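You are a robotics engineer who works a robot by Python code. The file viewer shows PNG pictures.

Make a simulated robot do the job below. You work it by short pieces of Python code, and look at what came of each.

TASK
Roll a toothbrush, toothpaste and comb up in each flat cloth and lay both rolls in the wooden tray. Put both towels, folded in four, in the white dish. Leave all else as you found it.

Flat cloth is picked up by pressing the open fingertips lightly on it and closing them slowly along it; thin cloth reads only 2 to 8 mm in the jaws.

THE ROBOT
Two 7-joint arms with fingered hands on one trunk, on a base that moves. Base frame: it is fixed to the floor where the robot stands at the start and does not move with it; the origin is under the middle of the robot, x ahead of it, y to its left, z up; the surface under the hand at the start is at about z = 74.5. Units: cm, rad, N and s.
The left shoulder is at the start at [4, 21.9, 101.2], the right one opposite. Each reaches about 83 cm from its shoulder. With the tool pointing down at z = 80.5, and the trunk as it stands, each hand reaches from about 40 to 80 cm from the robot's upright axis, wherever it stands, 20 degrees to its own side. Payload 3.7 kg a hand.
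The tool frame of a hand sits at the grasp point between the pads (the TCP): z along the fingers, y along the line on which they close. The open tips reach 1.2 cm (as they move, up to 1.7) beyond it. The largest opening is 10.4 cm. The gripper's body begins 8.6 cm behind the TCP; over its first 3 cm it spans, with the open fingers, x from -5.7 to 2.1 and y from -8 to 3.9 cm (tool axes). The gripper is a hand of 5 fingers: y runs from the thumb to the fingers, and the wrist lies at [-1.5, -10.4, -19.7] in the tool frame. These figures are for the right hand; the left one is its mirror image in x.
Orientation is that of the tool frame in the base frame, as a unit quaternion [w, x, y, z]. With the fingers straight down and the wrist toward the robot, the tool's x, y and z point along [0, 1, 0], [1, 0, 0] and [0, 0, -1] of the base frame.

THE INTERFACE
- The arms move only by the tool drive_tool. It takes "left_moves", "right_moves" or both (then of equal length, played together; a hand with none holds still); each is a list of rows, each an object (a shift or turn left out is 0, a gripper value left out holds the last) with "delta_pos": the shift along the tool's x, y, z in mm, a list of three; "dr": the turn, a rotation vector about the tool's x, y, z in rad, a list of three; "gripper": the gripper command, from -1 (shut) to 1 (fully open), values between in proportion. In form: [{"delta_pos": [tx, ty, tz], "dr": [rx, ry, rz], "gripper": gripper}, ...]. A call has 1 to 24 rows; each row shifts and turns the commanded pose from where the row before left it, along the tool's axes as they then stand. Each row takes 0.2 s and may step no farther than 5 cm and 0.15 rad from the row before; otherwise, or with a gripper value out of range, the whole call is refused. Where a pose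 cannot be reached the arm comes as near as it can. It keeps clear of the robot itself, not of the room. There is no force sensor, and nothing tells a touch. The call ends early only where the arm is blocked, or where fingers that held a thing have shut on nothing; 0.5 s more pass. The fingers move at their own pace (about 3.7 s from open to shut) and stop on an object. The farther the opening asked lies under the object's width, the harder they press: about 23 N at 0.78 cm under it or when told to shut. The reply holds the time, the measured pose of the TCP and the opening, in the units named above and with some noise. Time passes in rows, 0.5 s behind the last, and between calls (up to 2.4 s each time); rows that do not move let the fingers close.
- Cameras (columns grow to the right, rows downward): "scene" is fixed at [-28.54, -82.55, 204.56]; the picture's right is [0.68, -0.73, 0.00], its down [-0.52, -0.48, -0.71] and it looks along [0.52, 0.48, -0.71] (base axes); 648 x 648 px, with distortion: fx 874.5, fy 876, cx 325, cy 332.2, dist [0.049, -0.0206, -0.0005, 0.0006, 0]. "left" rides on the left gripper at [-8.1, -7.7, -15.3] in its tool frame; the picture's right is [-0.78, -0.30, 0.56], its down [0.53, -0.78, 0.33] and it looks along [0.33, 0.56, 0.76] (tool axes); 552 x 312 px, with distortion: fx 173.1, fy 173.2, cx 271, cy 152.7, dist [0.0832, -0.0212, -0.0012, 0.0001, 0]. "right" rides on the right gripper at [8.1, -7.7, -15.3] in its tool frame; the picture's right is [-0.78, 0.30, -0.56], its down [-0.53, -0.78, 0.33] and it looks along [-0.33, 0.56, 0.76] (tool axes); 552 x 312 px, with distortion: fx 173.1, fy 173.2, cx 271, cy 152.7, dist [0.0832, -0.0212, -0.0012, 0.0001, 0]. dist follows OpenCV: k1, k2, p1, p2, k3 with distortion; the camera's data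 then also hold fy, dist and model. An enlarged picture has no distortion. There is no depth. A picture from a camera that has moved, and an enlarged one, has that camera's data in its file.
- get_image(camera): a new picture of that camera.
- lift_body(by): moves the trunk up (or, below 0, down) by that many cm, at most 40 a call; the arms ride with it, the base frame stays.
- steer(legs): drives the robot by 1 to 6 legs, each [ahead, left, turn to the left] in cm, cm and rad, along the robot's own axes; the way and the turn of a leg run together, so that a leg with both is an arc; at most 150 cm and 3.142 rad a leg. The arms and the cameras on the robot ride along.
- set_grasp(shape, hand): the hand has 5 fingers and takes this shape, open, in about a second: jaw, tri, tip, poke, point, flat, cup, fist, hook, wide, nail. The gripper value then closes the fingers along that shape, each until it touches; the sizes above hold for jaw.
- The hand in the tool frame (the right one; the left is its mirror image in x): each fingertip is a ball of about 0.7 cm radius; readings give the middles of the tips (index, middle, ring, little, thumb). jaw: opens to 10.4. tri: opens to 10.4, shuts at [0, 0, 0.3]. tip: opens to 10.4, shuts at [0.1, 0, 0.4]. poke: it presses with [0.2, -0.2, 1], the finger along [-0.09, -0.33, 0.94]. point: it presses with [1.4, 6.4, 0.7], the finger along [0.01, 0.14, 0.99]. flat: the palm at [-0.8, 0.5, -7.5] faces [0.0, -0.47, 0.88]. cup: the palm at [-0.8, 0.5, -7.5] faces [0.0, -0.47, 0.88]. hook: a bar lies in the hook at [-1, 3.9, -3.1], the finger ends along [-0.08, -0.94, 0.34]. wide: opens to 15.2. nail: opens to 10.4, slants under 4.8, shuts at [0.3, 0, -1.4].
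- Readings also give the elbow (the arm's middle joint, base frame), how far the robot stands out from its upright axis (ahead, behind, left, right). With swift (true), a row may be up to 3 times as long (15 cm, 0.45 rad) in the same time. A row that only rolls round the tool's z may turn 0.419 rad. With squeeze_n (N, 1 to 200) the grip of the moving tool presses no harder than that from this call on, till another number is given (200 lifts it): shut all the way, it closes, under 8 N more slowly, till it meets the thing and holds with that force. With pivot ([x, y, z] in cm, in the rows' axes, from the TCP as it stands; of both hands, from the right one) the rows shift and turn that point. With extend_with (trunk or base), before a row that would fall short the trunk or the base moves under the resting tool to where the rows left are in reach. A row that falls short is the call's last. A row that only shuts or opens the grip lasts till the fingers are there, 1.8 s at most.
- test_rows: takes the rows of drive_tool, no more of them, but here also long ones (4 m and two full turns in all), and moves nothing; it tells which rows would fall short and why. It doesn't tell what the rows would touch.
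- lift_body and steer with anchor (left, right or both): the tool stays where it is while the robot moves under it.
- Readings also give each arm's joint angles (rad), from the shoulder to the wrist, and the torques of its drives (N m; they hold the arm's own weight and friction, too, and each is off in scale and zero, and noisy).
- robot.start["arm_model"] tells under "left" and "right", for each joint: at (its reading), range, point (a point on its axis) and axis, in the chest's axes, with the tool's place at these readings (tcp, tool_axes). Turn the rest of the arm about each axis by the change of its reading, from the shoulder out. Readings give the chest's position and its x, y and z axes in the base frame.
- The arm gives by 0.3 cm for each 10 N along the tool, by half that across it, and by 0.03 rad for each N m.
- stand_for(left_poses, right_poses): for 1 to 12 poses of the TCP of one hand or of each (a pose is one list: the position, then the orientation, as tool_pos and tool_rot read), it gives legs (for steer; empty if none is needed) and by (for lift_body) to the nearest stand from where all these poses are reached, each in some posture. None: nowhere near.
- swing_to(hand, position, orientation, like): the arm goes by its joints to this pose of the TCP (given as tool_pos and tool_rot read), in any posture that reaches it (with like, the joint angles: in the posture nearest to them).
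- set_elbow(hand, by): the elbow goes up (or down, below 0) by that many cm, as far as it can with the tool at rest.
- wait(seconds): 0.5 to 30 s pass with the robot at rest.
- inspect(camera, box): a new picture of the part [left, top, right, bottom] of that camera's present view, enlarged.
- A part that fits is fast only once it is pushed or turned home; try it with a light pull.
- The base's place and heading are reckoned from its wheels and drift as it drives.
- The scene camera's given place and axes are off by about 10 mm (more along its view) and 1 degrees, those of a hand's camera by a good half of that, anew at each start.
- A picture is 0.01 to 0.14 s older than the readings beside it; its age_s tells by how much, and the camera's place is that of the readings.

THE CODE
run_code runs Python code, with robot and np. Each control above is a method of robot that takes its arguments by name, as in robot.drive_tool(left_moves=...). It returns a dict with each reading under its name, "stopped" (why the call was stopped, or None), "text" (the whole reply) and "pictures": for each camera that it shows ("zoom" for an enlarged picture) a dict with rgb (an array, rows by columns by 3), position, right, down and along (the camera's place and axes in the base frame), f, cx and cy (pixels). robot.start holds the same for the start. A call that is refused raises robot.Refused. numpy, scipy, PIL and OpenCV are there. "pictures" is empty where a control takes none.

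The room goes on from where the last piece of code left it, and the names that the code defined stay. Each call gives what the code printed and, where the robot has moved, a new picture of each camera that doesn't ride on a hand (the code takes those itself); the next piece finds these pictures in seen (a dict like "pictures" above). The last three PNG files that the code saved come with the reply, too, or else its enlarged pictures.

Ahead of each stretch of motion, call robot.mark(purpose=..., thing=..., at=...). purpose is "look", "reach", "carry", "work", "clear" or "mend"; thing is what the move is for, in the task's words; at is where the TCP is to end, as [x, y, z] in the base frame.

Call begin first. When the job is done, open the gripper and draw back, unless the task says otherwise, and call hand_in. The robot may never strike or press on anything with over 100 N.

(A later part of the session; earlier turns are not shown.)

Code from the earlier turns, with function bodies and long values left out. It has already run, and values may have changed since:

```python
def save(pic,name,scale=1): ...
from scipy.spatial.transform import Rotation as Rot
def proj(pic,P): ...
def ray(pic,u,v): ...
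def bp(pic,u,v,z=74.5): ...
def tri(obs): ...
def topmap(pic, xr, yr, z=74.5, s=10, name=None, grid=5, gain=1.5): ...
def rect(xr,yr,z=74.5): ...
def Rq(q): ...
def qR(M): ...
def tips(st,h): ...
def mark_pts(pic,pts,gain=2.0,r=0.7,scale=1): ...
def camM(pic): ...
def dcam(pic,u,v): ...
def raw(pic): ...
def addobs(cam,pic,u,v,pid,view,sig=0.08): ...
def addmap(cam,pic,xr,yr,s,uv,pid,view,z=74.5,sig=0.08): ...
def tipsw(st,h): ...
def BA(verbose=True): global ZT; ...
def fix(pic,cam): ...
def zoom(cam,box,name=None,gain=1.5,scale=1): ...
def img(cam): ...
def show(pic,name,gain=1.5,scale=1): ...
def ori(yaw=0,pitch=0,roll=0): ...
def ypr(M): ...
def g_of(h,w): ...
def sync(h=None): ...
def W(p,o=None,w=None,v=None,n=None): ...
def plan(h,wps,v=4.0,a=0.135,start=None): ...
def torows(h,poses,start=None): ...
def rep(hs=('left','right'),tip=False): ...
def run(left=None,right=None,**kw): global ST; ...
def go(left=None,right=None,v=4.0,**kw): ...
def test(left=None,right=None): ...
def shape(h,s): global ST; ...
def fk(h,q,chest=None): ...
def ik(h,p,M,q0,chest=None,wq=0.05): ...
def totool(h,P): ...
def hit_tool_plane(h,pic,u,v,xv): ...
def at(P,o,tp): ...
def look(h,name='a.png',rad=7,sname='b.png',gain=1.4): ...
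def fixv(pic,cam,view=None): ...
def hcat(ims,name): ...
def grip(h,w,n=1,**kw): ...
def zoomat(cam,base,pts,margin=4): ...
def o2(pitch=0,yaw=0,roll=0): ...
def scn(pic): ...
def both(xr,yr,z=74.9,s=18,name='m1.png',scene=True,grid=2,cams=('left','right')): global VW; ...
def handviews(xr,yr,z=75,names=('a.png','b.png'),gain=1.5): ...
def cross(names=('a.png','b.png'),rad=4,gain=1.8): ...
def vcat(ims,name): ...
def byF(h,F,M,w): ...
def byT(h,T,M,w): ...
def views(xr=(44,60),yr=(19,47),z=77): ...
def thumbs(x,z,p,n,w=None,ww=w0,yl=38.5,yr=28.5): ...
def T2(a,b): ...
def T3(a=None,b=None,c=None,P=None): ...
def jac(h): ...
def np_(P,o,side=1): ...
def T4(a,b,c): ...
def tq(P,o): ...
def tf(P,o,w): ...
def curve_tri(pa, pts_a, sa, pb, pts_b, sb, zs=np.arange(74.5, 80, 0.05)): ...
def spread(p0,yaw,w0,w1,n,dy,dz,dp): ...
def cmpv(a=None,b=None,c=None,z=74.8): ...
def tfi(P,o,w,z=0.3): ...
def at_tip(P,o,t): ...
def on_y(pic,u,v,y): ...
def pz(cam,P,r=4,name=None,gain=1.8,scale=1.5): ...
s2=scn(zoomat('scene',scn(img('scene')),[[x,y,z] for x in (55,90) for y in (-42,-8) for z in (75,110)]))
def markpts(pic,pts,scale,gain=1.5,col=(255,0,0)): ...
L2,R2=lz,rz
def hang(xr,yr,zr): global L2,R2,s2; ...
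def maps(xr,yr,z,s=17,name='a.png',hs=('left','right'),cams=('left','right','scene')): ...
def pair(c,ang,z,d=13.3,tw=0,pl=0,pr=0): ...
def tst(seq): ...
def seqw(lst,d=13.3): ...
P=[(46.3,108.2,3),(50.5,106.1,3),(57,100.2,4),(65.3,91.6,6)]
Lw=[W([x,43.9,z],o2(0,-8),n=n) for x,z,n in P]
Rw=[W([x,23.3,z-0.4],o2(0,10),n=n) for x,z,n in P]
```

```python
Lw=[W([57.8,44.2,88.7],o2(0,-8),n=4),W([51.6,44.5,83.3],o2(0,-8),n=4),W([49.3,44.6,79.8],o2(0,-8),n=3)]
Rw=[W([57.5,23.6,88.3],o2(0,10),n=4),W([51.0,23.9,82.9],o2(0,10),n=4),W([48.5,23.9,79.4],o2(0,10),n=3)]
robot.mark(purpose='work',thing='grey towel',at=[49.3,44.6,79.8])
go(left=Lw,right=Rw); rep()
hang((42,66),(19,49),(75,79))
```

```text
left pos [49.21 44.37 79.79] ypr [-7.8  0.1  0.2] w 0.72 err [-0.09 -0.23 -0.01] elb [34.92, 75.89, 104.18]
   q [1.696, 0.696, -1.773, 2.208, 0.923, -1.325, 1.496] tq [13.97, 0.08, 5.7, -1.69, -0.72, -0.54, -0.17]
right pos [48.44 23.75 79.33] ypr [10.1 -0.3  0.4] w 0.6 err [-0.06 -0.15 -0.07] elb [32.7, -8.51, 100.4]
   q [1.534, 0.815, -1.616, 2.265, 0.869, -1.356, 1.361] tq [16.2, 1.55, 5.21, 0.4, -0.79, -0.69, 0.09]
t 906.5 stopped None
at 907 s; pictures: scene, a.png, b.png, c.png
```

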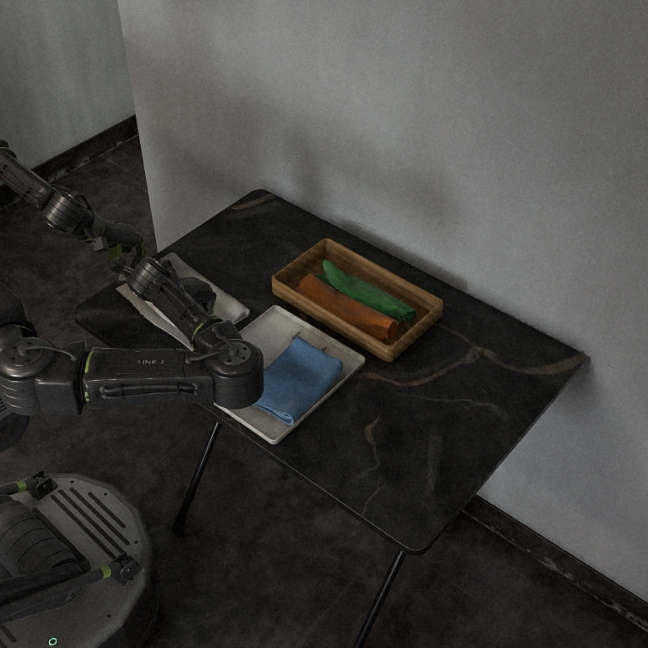

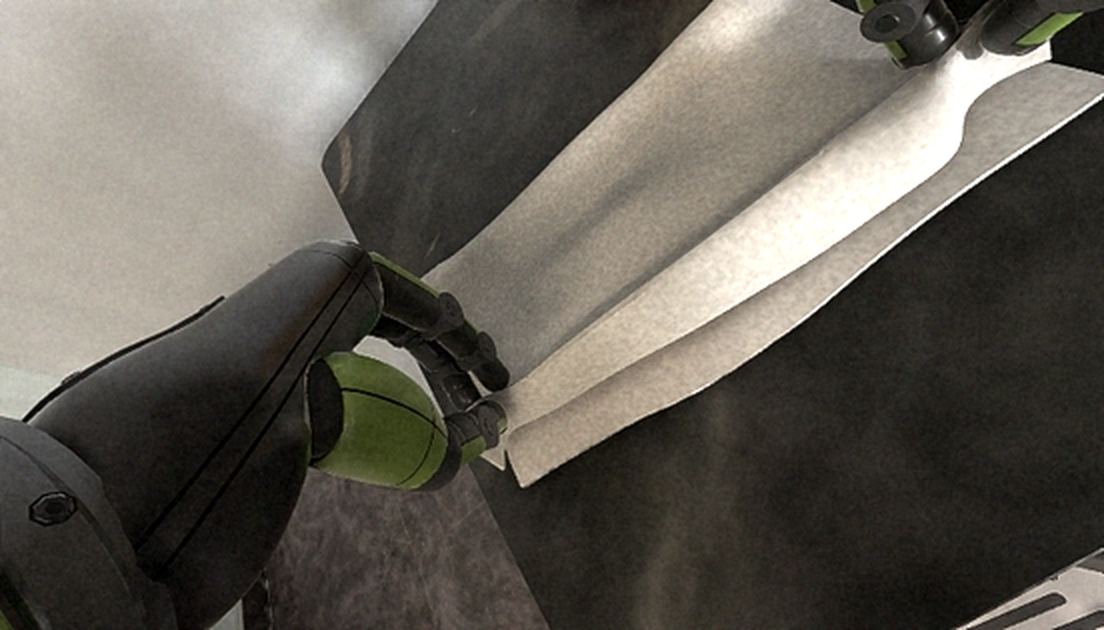

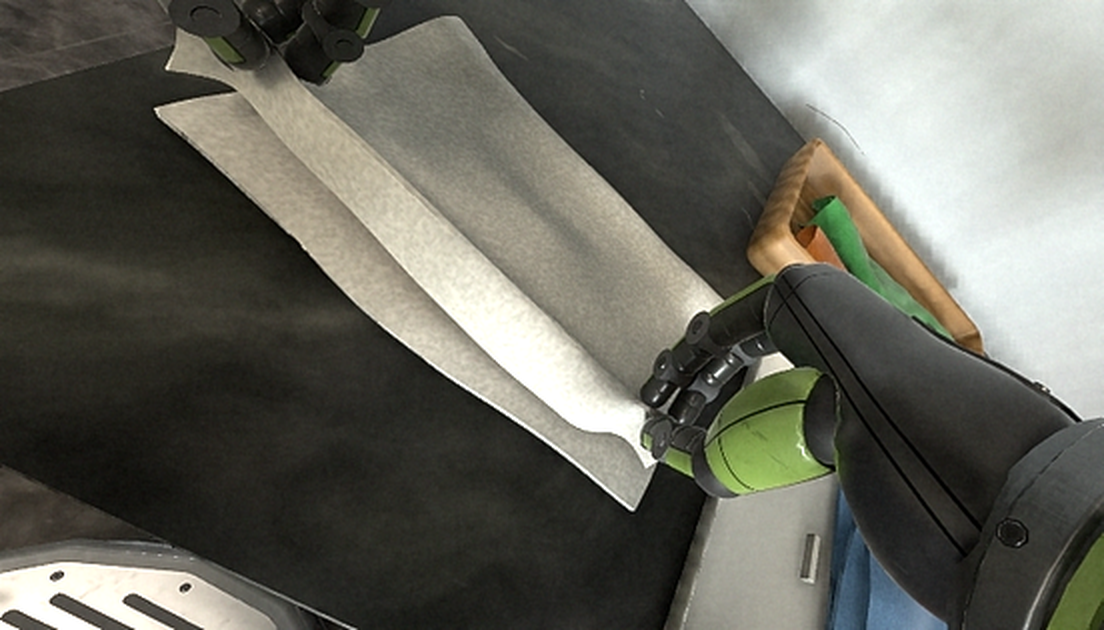

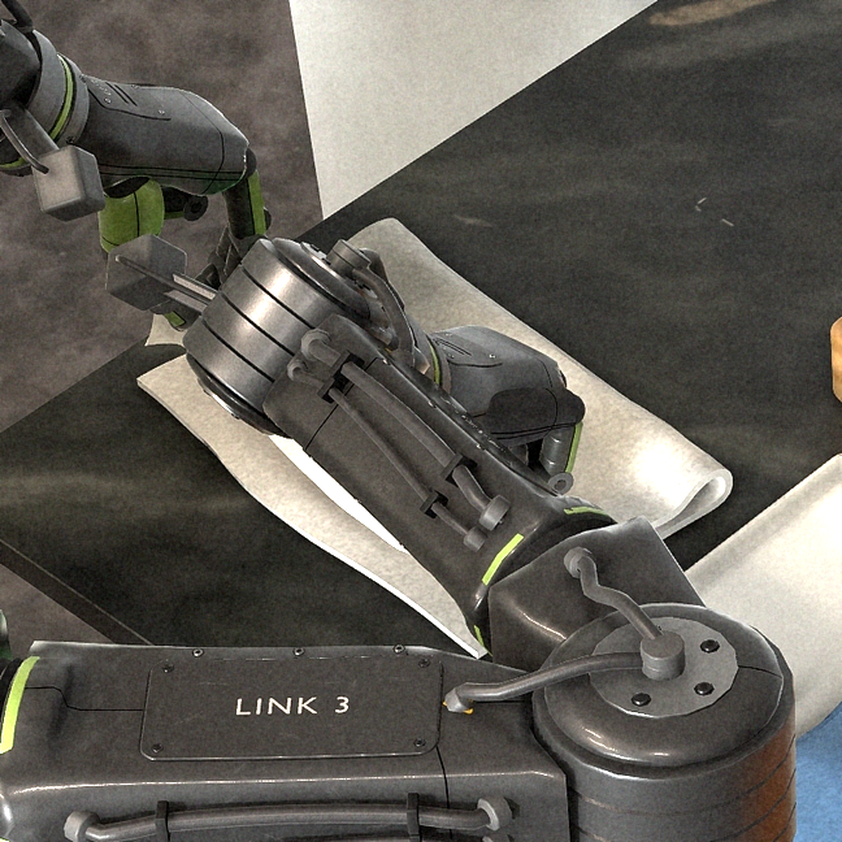

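```python
print('free L');cmpv((524,489),(154,109),(138,380),75.2)
print('free R');cmpv(None,(633,512),(479,657),75.2)
print('free mid');cmpv((700,393),(370,318),(280,518),75.2)
print('held L',T3((505,471),None,(145,346)),T3(None,(165,69),(145,346)))
print('held R',T3((1051,60),(648,468)))
pb=[(255,110),(310,175),(370,235),(430,297),(500,365),(570,425),(620,435)]
pc=[(268,438),(300,468),(350,510),(405,550)]
print(curve_tri(s2,pc,1.3,R2,pb,2,zs=np.arange(75,82,0.05)))
print('fold',bp(s2,390/1.3,218/1.3,76),bp(s2,732/1.3,480/1.3,76))
```

```text
free L
[('L', array([46.35, 46.53, 75.2 ])), ('R', array([46.46, 46.77, 75.2 ])), ('S', array([46.69, 47.03, 75.2 ]))]
free R
[('R', array([45.73, 21.09, 75.2 ])), ('S', array([45.67, 20.9 , 75.2 ]))]
free mid
[('L', array([45.28, 36.92, 75.2 ])), ('R', array([45.26, 36.11, 75.2 ])), ('S', array([45.27, 34.5 , 75.2 ]))]
held L (array([46.49, 45.4 , 78.53]), array([0.01, 0.01])) (array([45.86, 44.25, 79.63]), array([0.04, 0.04]))
held R (array([46.61, 22.94, 78.31]), array([0.01, 0.01]))
[[45.72 35.   79.7   0.  ]
 [45.53 32.49 79.55  0.01]
 [45.39 28.82 79.4   0.03]
 [46.36 26.39 77.8   0.1 ]]
fold [62.516 46.77  76.   ] [61.043 20.342 76.   ]
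at 907 s; pictures: none, as the robot has not moved
```

```python
robot.mark(purpose='work',thing='grey towel',at=[50.2,44.6,77.15])
go(left=[W([49.4,44.6,78.3],n=2),W([50.1,44.6,77.15],n=2)],right=[W([48.6,23.85,78.0],n=2),W([49.3,23.8,76.85],n=2)])
rep()
hang((42,66),(19,49),(75,79))
```

```text
left pos [50.01 44.32 77.18] ypr [-7.8  0.1  0.2] w 0.72 err [-0.09 -0.28  0.03] elb [35.18, 75.71, 102.51]
   q [1.635, 0.686, -1.801, 2.168, 0.848, -1.29, 1.499] tq [13.65, 0.58, 5.09, -1.21, -0.69, -0.58, -0.18]
right pos [49.24 23.68 76.83] ypr [10.2 -0.3  0.4] w 0.6 err [-0.06 -0.12 -0.02] elb [32.8, -8.3, 98.99]
   q [1.477, 0.81, -1.644, 2.224, 0.798, -1.312, 1.356] tq [16.68, 1.87, 5.2, 0.8, -0.83, -0.68, 0.09]
t 907.7 stopped None
at 908 s; pictures: scene, a.png, b.png, c.png
```

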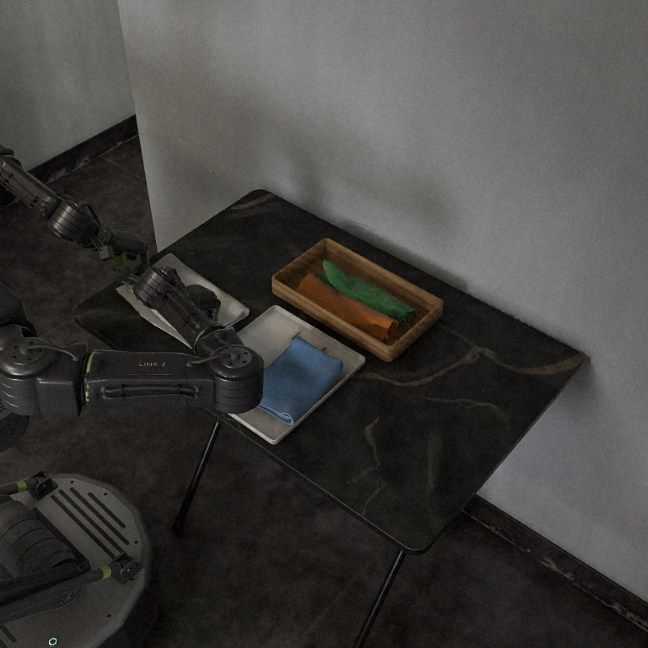

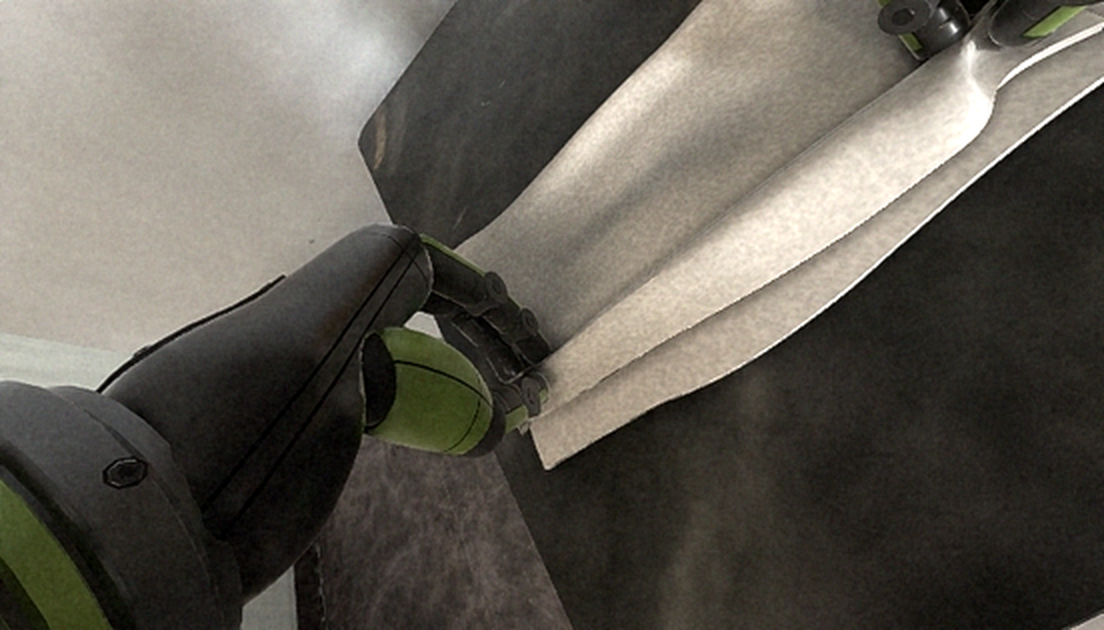

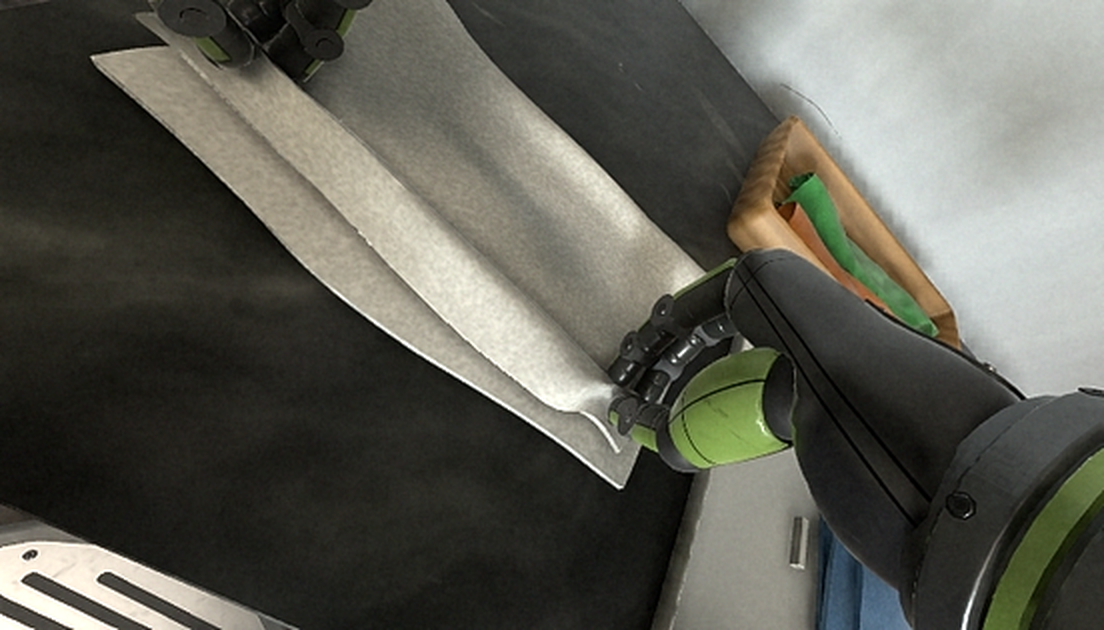

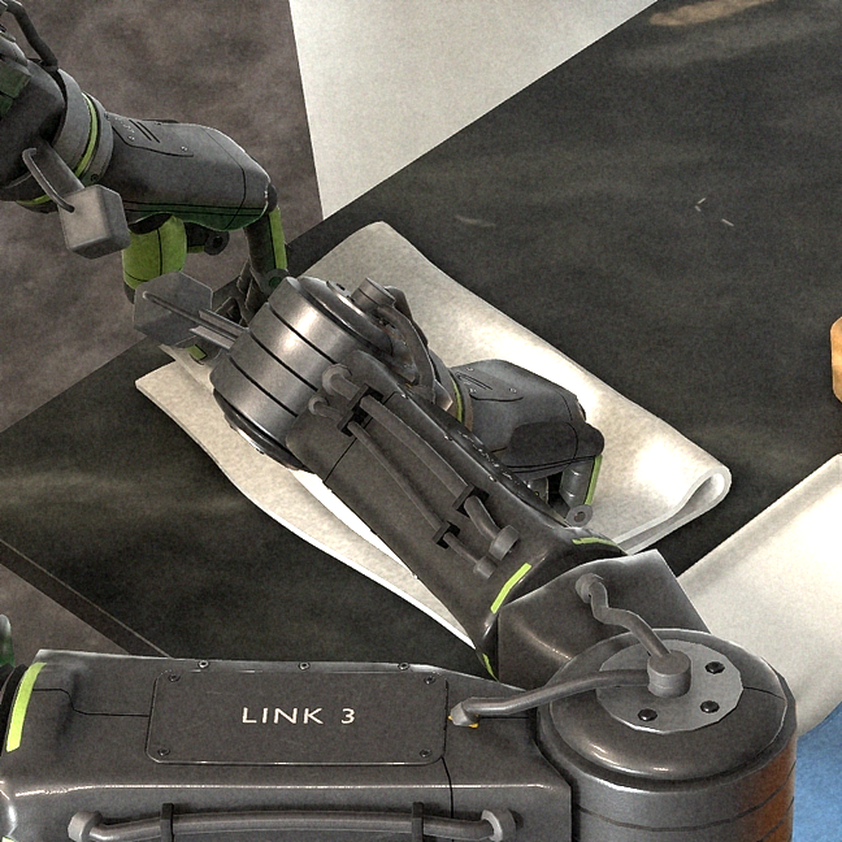

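```python
maps((42,66),(17,51),75.6,s=17)
print(bp(R2,619/2,451/2,76).round(2), bp(R2,135/2,15/2,76.5).round(2), bp(R2,400/2,272/2,75.6).round(2))
```

```text
[47.18 22.59 76.  ] [47.91 46.54 76.5 ] [47.27 35.02 75.6 ]
at 908 s; pictures: a.png
```

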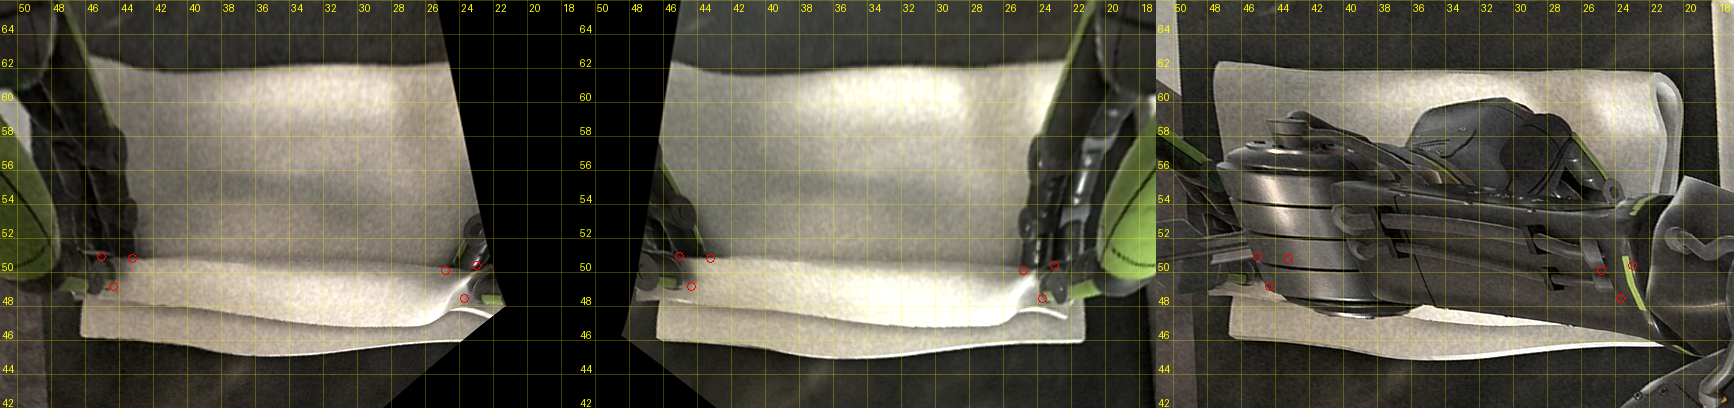

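```python
go(left=[W([49.4,44.6,77.7],n=1),W([49.3,44.6,77.15],n=1)],right=[W([48.9,23.75,77.4],n=1),W([48.9,23.7,76.85],n=1)])
robot.mark(purpose='clear',thing='grey towel',at=[49.3,44.6,81])
go(left=[W(None,w=2.4,n=4),W([49.3,44.6,81.5],n=3)],right=[W(None,w=2.4,n=4),W([48.9,23.7,81.2],n=3)])
rep()
maps((42,66),(17,51),75.6,s=17,name='m1.png')
hang((42,66),(19,49),(75,79)); maps((42,66),(17,51),75.6,s=17,name='a.png')
```

```text
left pos [49.22 44.38 81.51] ypr [-7.9  0.   0.3] w 2.5 err [-0.08 -0.22  0.01] elb [34.72, 76.0, 105.0]
   q [1.724, 0.7, -1.742, 2.208, 0.976, -1.342, 1.471] tq [13.68, -0.42, 6.04, -1.65, -0.78, 0.07, -0.06]
right pos [48.9  23.49 81.16] ypr [10.2 -0.4  0.3] w 2.36 err [ 0.   -0.21 -0.04] elb [32.61, -8.6, 101.3]
   q [1.571, 0.822, -1.588, 2.251, 0.93, -1.367, 1.326] tq [17.14, -1.57, 6.03, 0.22, -0.65, 0.14, 0.13]
t 911.0 stopped None
at 911 s; pictures: scene, b.png, c.png, a.png
```

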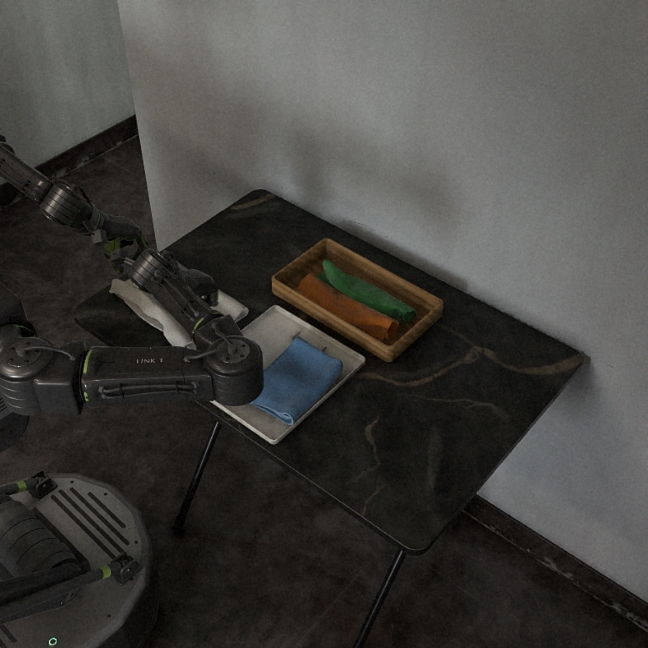

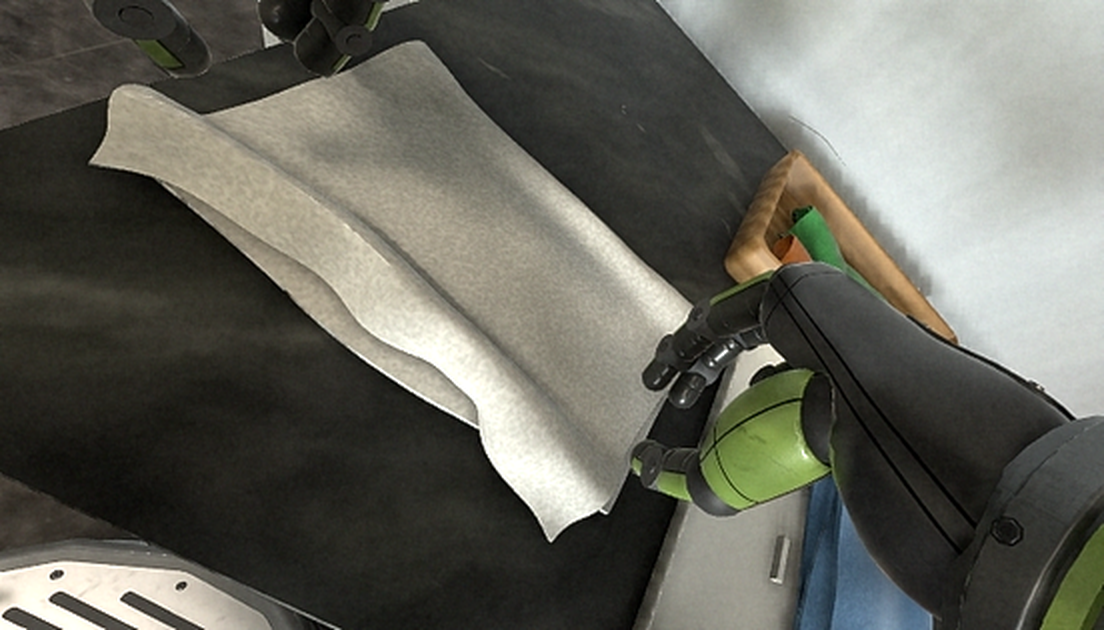

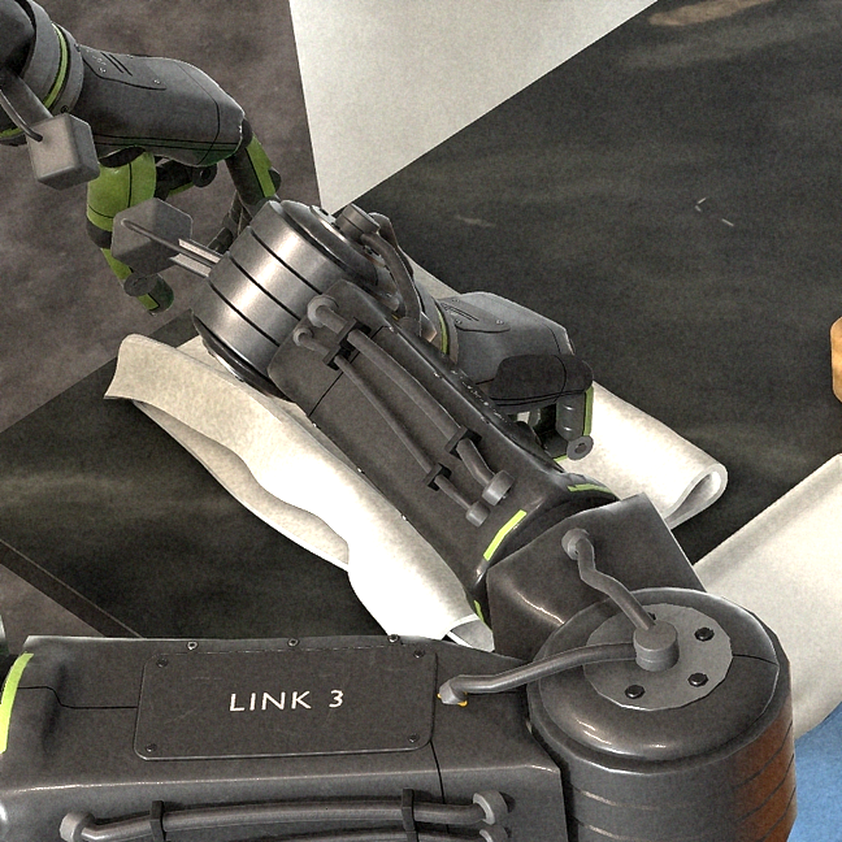

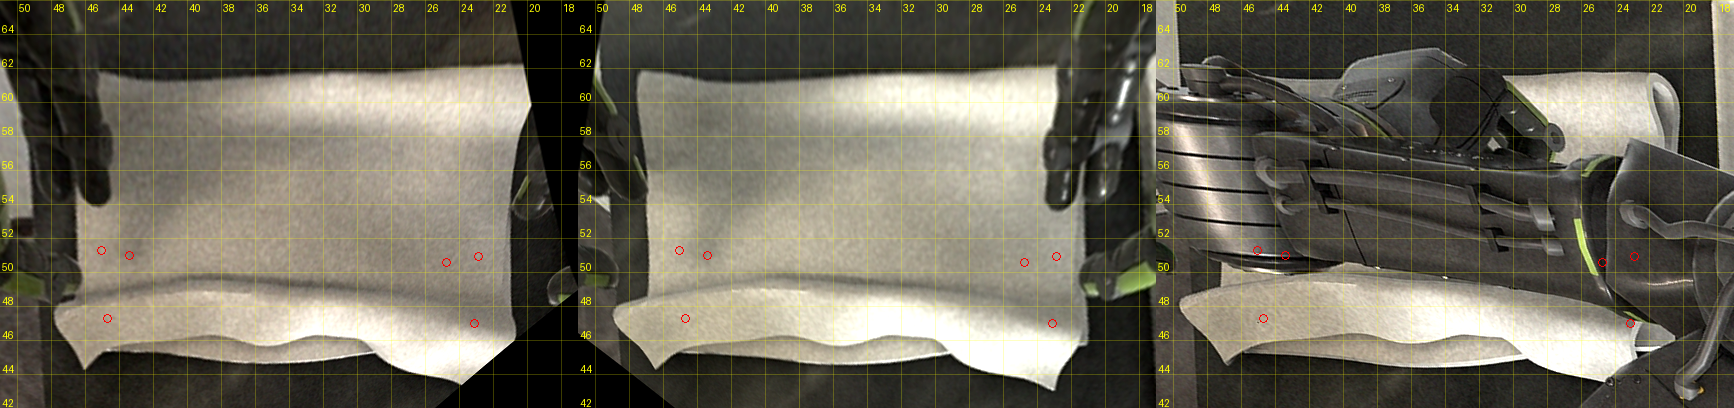

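```python
a=pz('right',[46.5,46,76.5],r=4,gain=1.3); b=pz('left',[46.5,46,76.5],r=4,gain=1.3); hcat([a[1],b[1]],'a.png')
c=pz('right',[45.5,23,76.5],r=4,gain=1.2); d=pz('left',[45.5,23,76.5],r=4,gain=1.2); hcat([c[1],d[1]],'b.png')
e=pz('scene',[46.5,45,76.5],r=4,gain=1.3,scale=1.2); f=pz('scene',[45.5,24,76.5],r=4,gain=1.2,scale=1.2); hcat([e[1],f[1]],'c.png')
print('crest L',T3(None,(122,85),(131,335)),'corner L',T3(None,(89,163),(105,397)))
```

```text
crest L (array([45.76, 45.19, 79.82]), array([0.01, 0.01])) corner L (array([44.01, 45.61, 76.71]), array([0.08, 0.08]))
at 911 s; pictures: a.png, b.png, c.png
```

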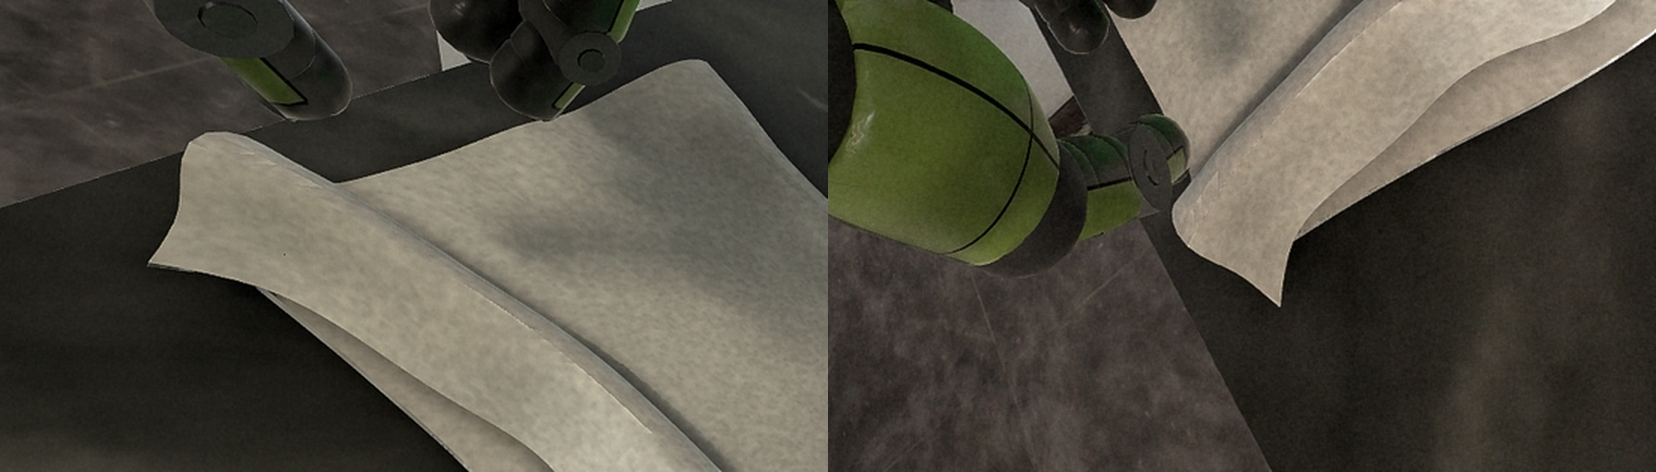

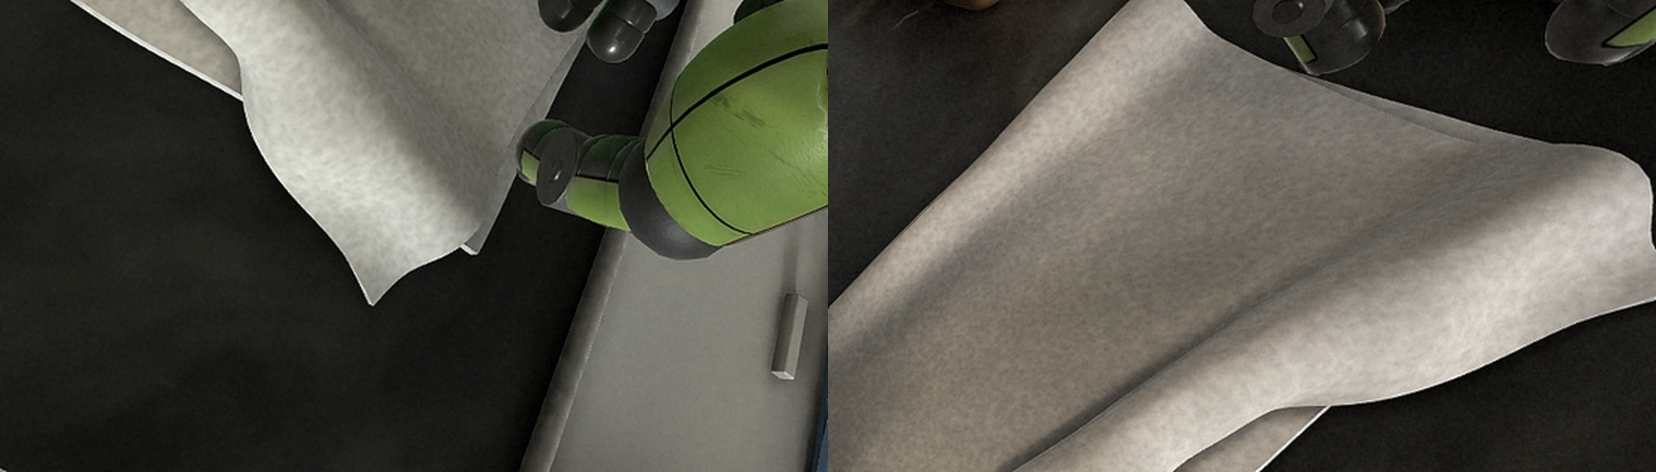

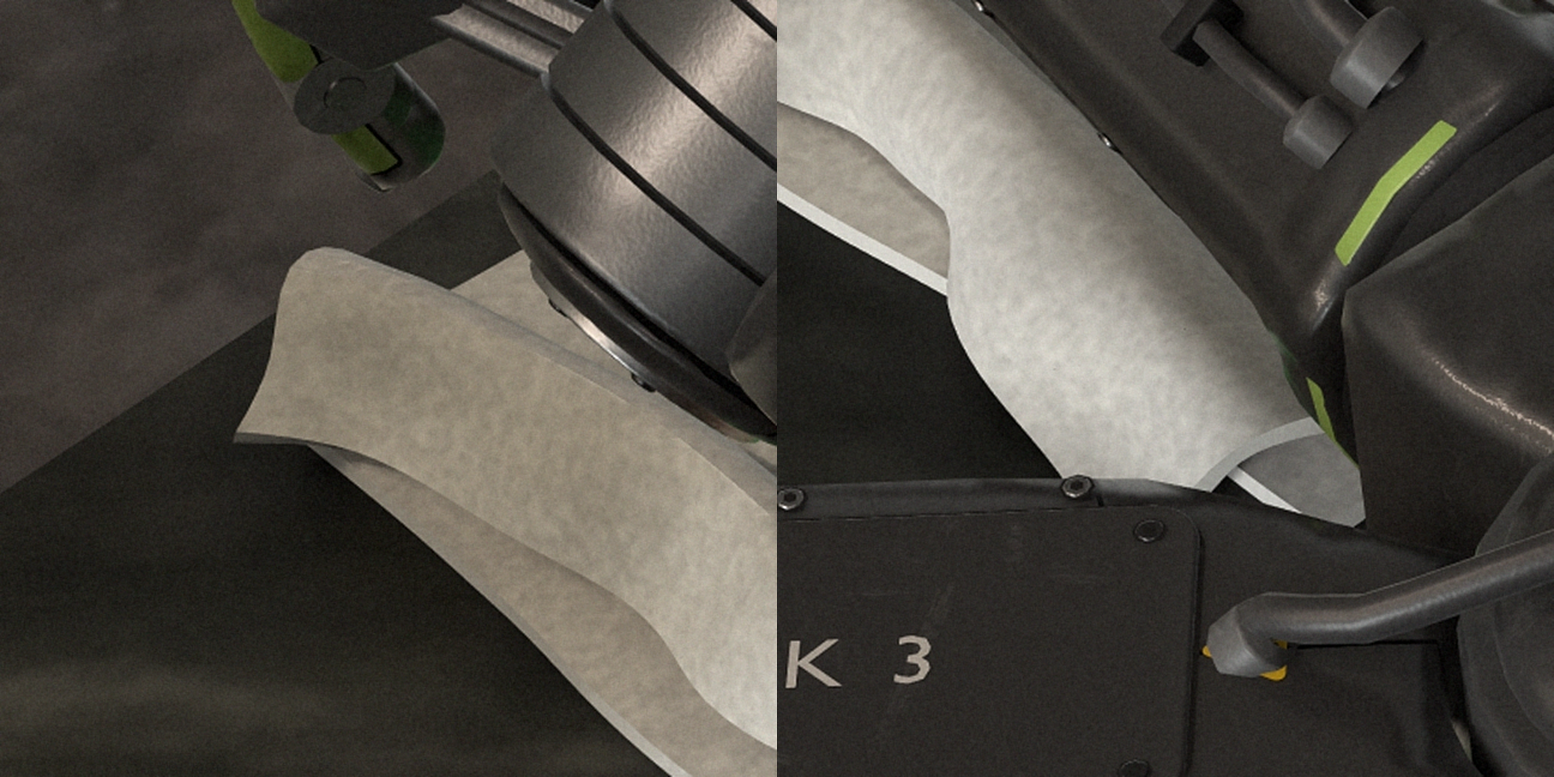

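```python
def rx(a): return Rot.from_euler('x',a,degrees=True).as_matrix()
oR=rx(25)@o2(0,90); tR=[0,-2.8,0.28]
pR=at_tip([45.45,32.7,78.6],oR,tR)
Lw=[W([52.5,42,83],o2(0,-45),w=10.4,n=5),W([55,33.9,79.5],o2(0,-90),n=7)]
Rw=[W([46.5,26,83.5],rx(10)@o2(0,45),w=4,n=5),W(pR,oR,n=7)]
test(Lw+[W([59.5,33.9,76.5],o2(0,-90))],Rw+[W(pR-[0,0,3.2],oR)])
robot.mark(purpose='mend',thing='grey towel',at=[55,33.9,76.5])
go(left=Lw,right=Rw); rep(tip=True)
hang((42,66),(19,49),(75,79)); maps((40,66),(17,51),75.4,s=17,name='m1.png')
```

```text
every row is in reach
left fingertips at the last pose, as now bent (base frame): [[58.7, 31.8, 76.2], [60.4, 31.8, 76.1], [61.9, 34.4, 82.0], [63.0, 34.5, 82.7], [59.5, 35.7, 76.2]]
right fingertips at the last pose, as now bent (base frame): [[44.5, 36.8, 77.2], [46.3, 36.8, 77.2], [47.9, 31.9, 81.6], [49.1, 31.5, 82.0], [45.4, 33.2, 75.7]]
left pos [55.   33.69 79.44] ypr [-89.8   0.2   0.1] w 9.72 err [ 0.   -0.21 -0.06] elb [39.29, 68.09, 100.5]
   q [1.546, 0.415, -1.595, 1.44, 1.929, -0.997, -0.665] tq [17.7, 0.32, 7.38, -1.01, 0.48, 0.46, -0.07]
   tips [[-0.9, 5.83, 0.35], [0.91, 5.91, 0.44], [2.46, -0.75, -5.55], [3.6, -0.78, -6.13], [0.06, -6.01, 0.03]]
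right pos [45.35 34.98 79.99] ypr [ 90.1 -25.3  -0. ] w 3.82 err [-0.1  -0.14 -0.05] elb [31.88, -8.22, 93.98]
   q [1.241, 0.801, -1.415, 1.925, 2.035, -0.658, -0.826] tq [18.06, 0.96, 6.44, 2.24, 0.5, 1.0, 0.21]
   tips [[0.85, 2.71, 0.36], [-0.93, 2.63, 0.46], [-2.52, -0.68, -5.63], [-3.66, -0.82, -6.23], [-0.03, -2.79, 0.26]]
t 914.4 stopped None
at 921 s; pictures: scene, b.png, c.png, m1.png
```

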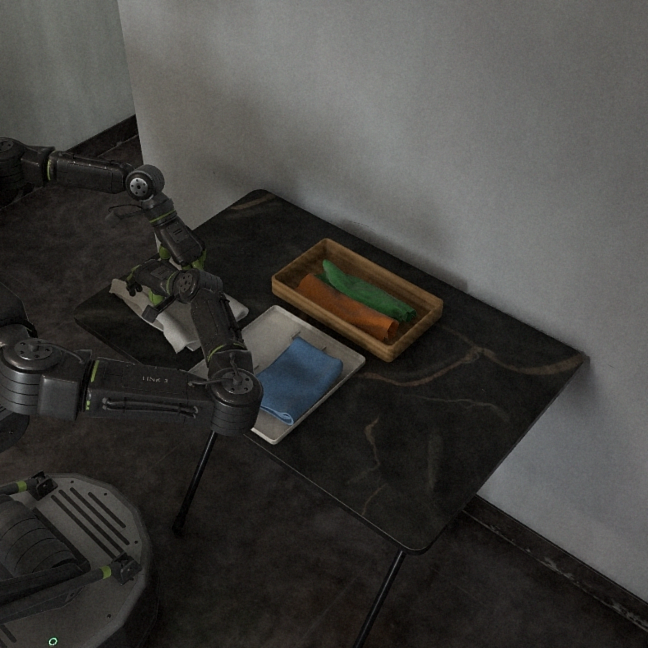

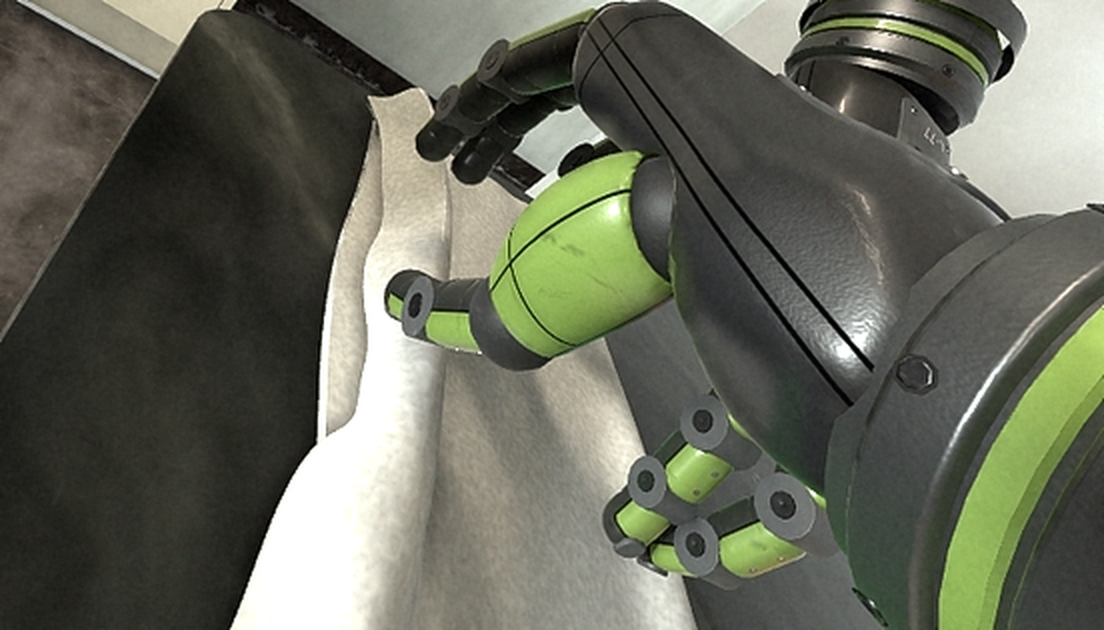

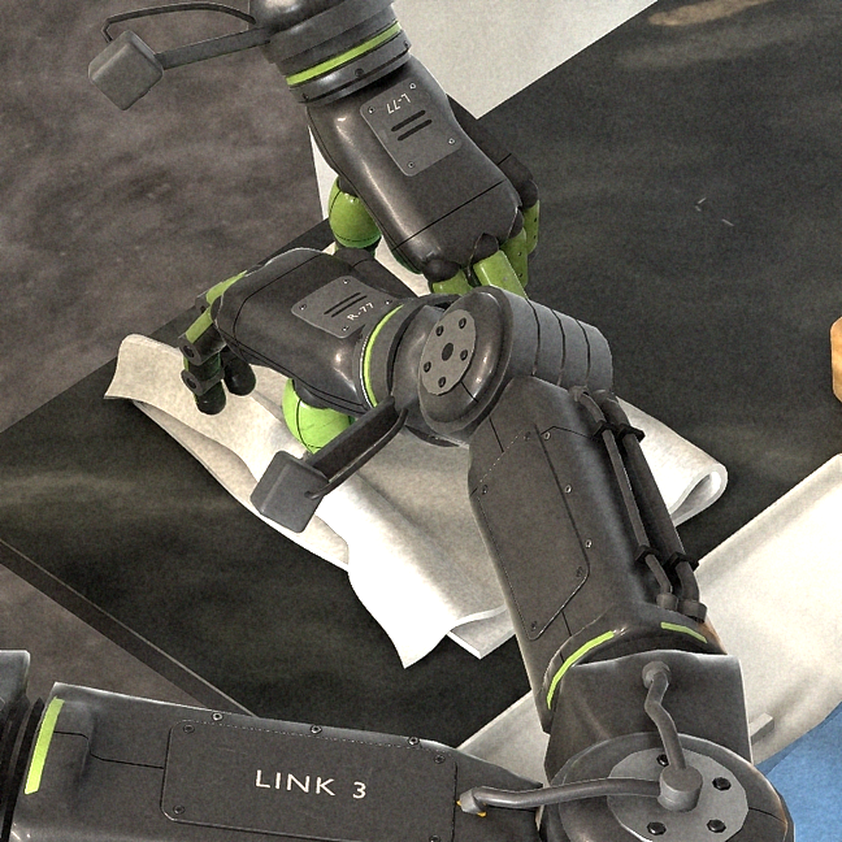

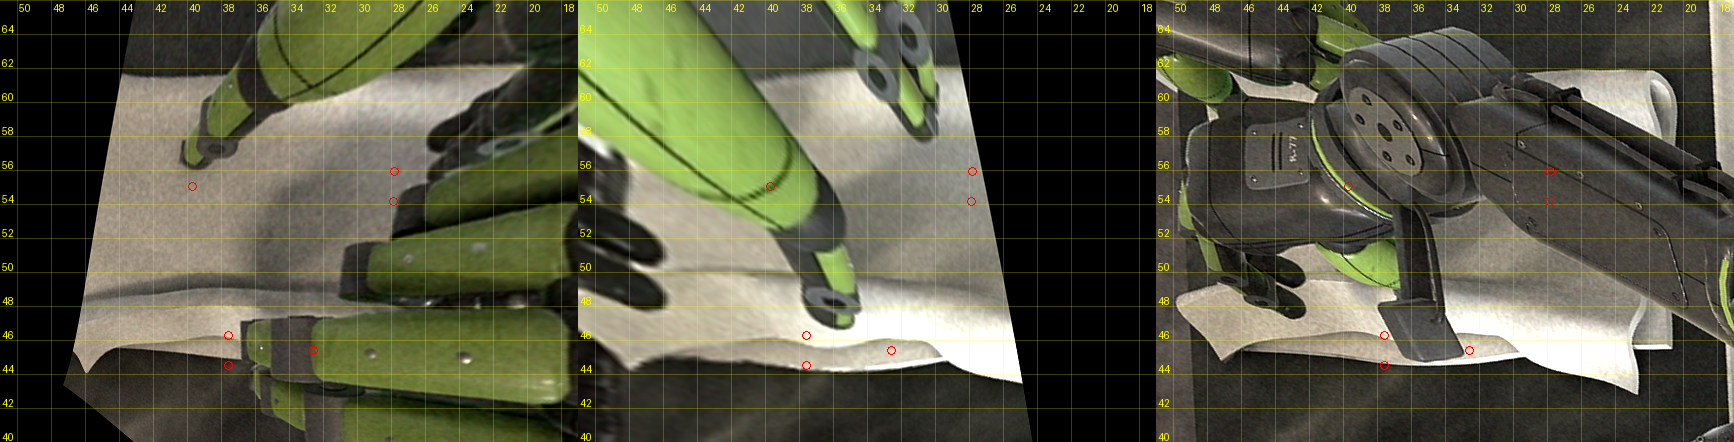

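```python
oL=rx(-1.8)@o2(0,-90)
pR=at_tip([45.3,32.8,75.35],oR,tR)
go(left=[W([54.6,33.9,77.3],oL,n=2),W([54.6,33.9,76.4],oL,n=2)],right=[W(pR+[-0.2,0,1],oR,n=2),W(pR,oR,n=2)]); rep(tip=True)
maps((40,66),(17,51),75.4,s=17,name='m1.png')
```

```text
left pos [54.6  33.76 76.54] ypr [-89.8  -1.5   0.3] w 9.72 err [ 0.   -0.14  0.14] elb [38.89, 68.69, 98.39]
   q [1.475, 0.436, -1.595, 1.457, 1.899, -0.935, -0.695] tq [16.26, 0.05, 5.93, -1.05, 0.17, 0.29, -0.1]
   tips [[-0.9, 5.83, 0.35], [0.91, 5.91, 0.44], [2.46, -0.75, -5.55], [3.6, -0.78, -6.13], [0.06, -6.01, 0.03]]
right pos [45.25 34.97 76.93] ypr [ 90.2 -25.3  -0.2] w 3.83 err [-0.05 -0.25  0.14] elb [31.52, -7.9, 92.21]
   q [1.166, 0.789, -1.419, 1.895, 2.016, -0.635, -0.89] tq [16.13, 1.2, 5.03, 1.63, 0.17, 0.49, 0.16]
   tips [[0.85, 2.71, 0.36], [-0.93, 2.63, 0.46], [-2.52, -0.68, -5.63], [-3.66, -0.82, -6.23], [-0.01, -2.6, 0.31]]
t 924.4 stopped None
at 927 s; pictures: scene, m1.png
```

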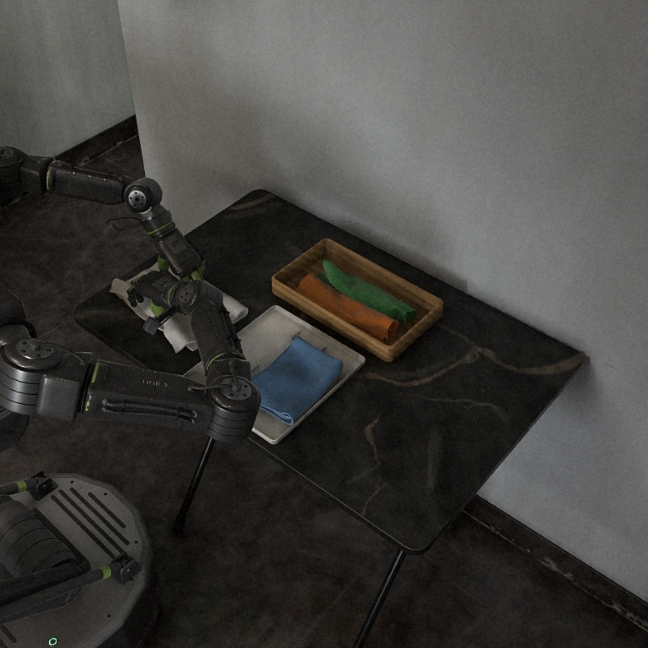

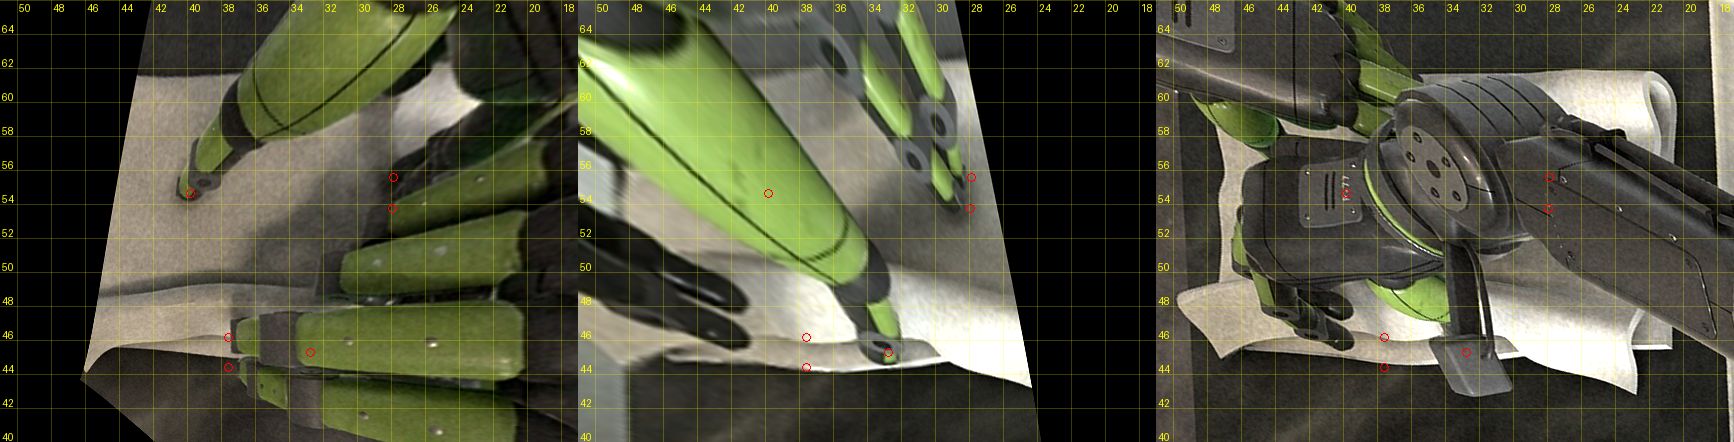

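```python
go(left=[W([54.6,33.9,76.4],n=1),W([56.8,33.9,76.4],n=5)],right=[W(pR-[0,0,0.2],n=1),W(None,n=5)]); rep(tip=True)
hang((42,66),(19,49),(75,79)); maps((40,66),(17,51),75.4,s=17,name='m1.png')
```

```text
left pos [56.7  33.71 76.53] ypr [-90.   -1.5   0.1] w 9.1 err [-0.1  -0.19  0.13] elb [39.41, 67.19, 98.01]
   q [1.461, 0.389, -1.566, 1.333, 1.932, -0.986, -0.777] tq [17.7, 0.05, 6.14, -1.22, -0.19, 0.73, -0.11]
   tips [[-0.9, 5.83, 0.35], [0.8, 5.91, 0.31], [2.46, -0.75, -5.55], [3.6, -0.78, -6.13], [-0.08, -5.65, 0.17]]
right pos [45.29 35.01 76.98] ypr [ 90.1 -25.2  -0.2] w 3.93 err [-0.01 -0.21  0.39] elb [31.6, -7.9, 92.3]
   q [1.169, 0.787, -1.421, 1.895, 2.009, -0.635, -0.883] tq [13.95, 2.89, 3.36, 1.35, -0.24, -0.08, 0.09]
   tips [[0.85, 2.71, 0.36], [-0.93, 2.63, 0.46], [-2.52, -0.68, -5.63], [-3.66, -0.82, -6.23], [0.01, -2.75, 0.3]]
t 930.7 stopped None
at 937 s; pictures: scene, b.png, c.png, m1.png
```

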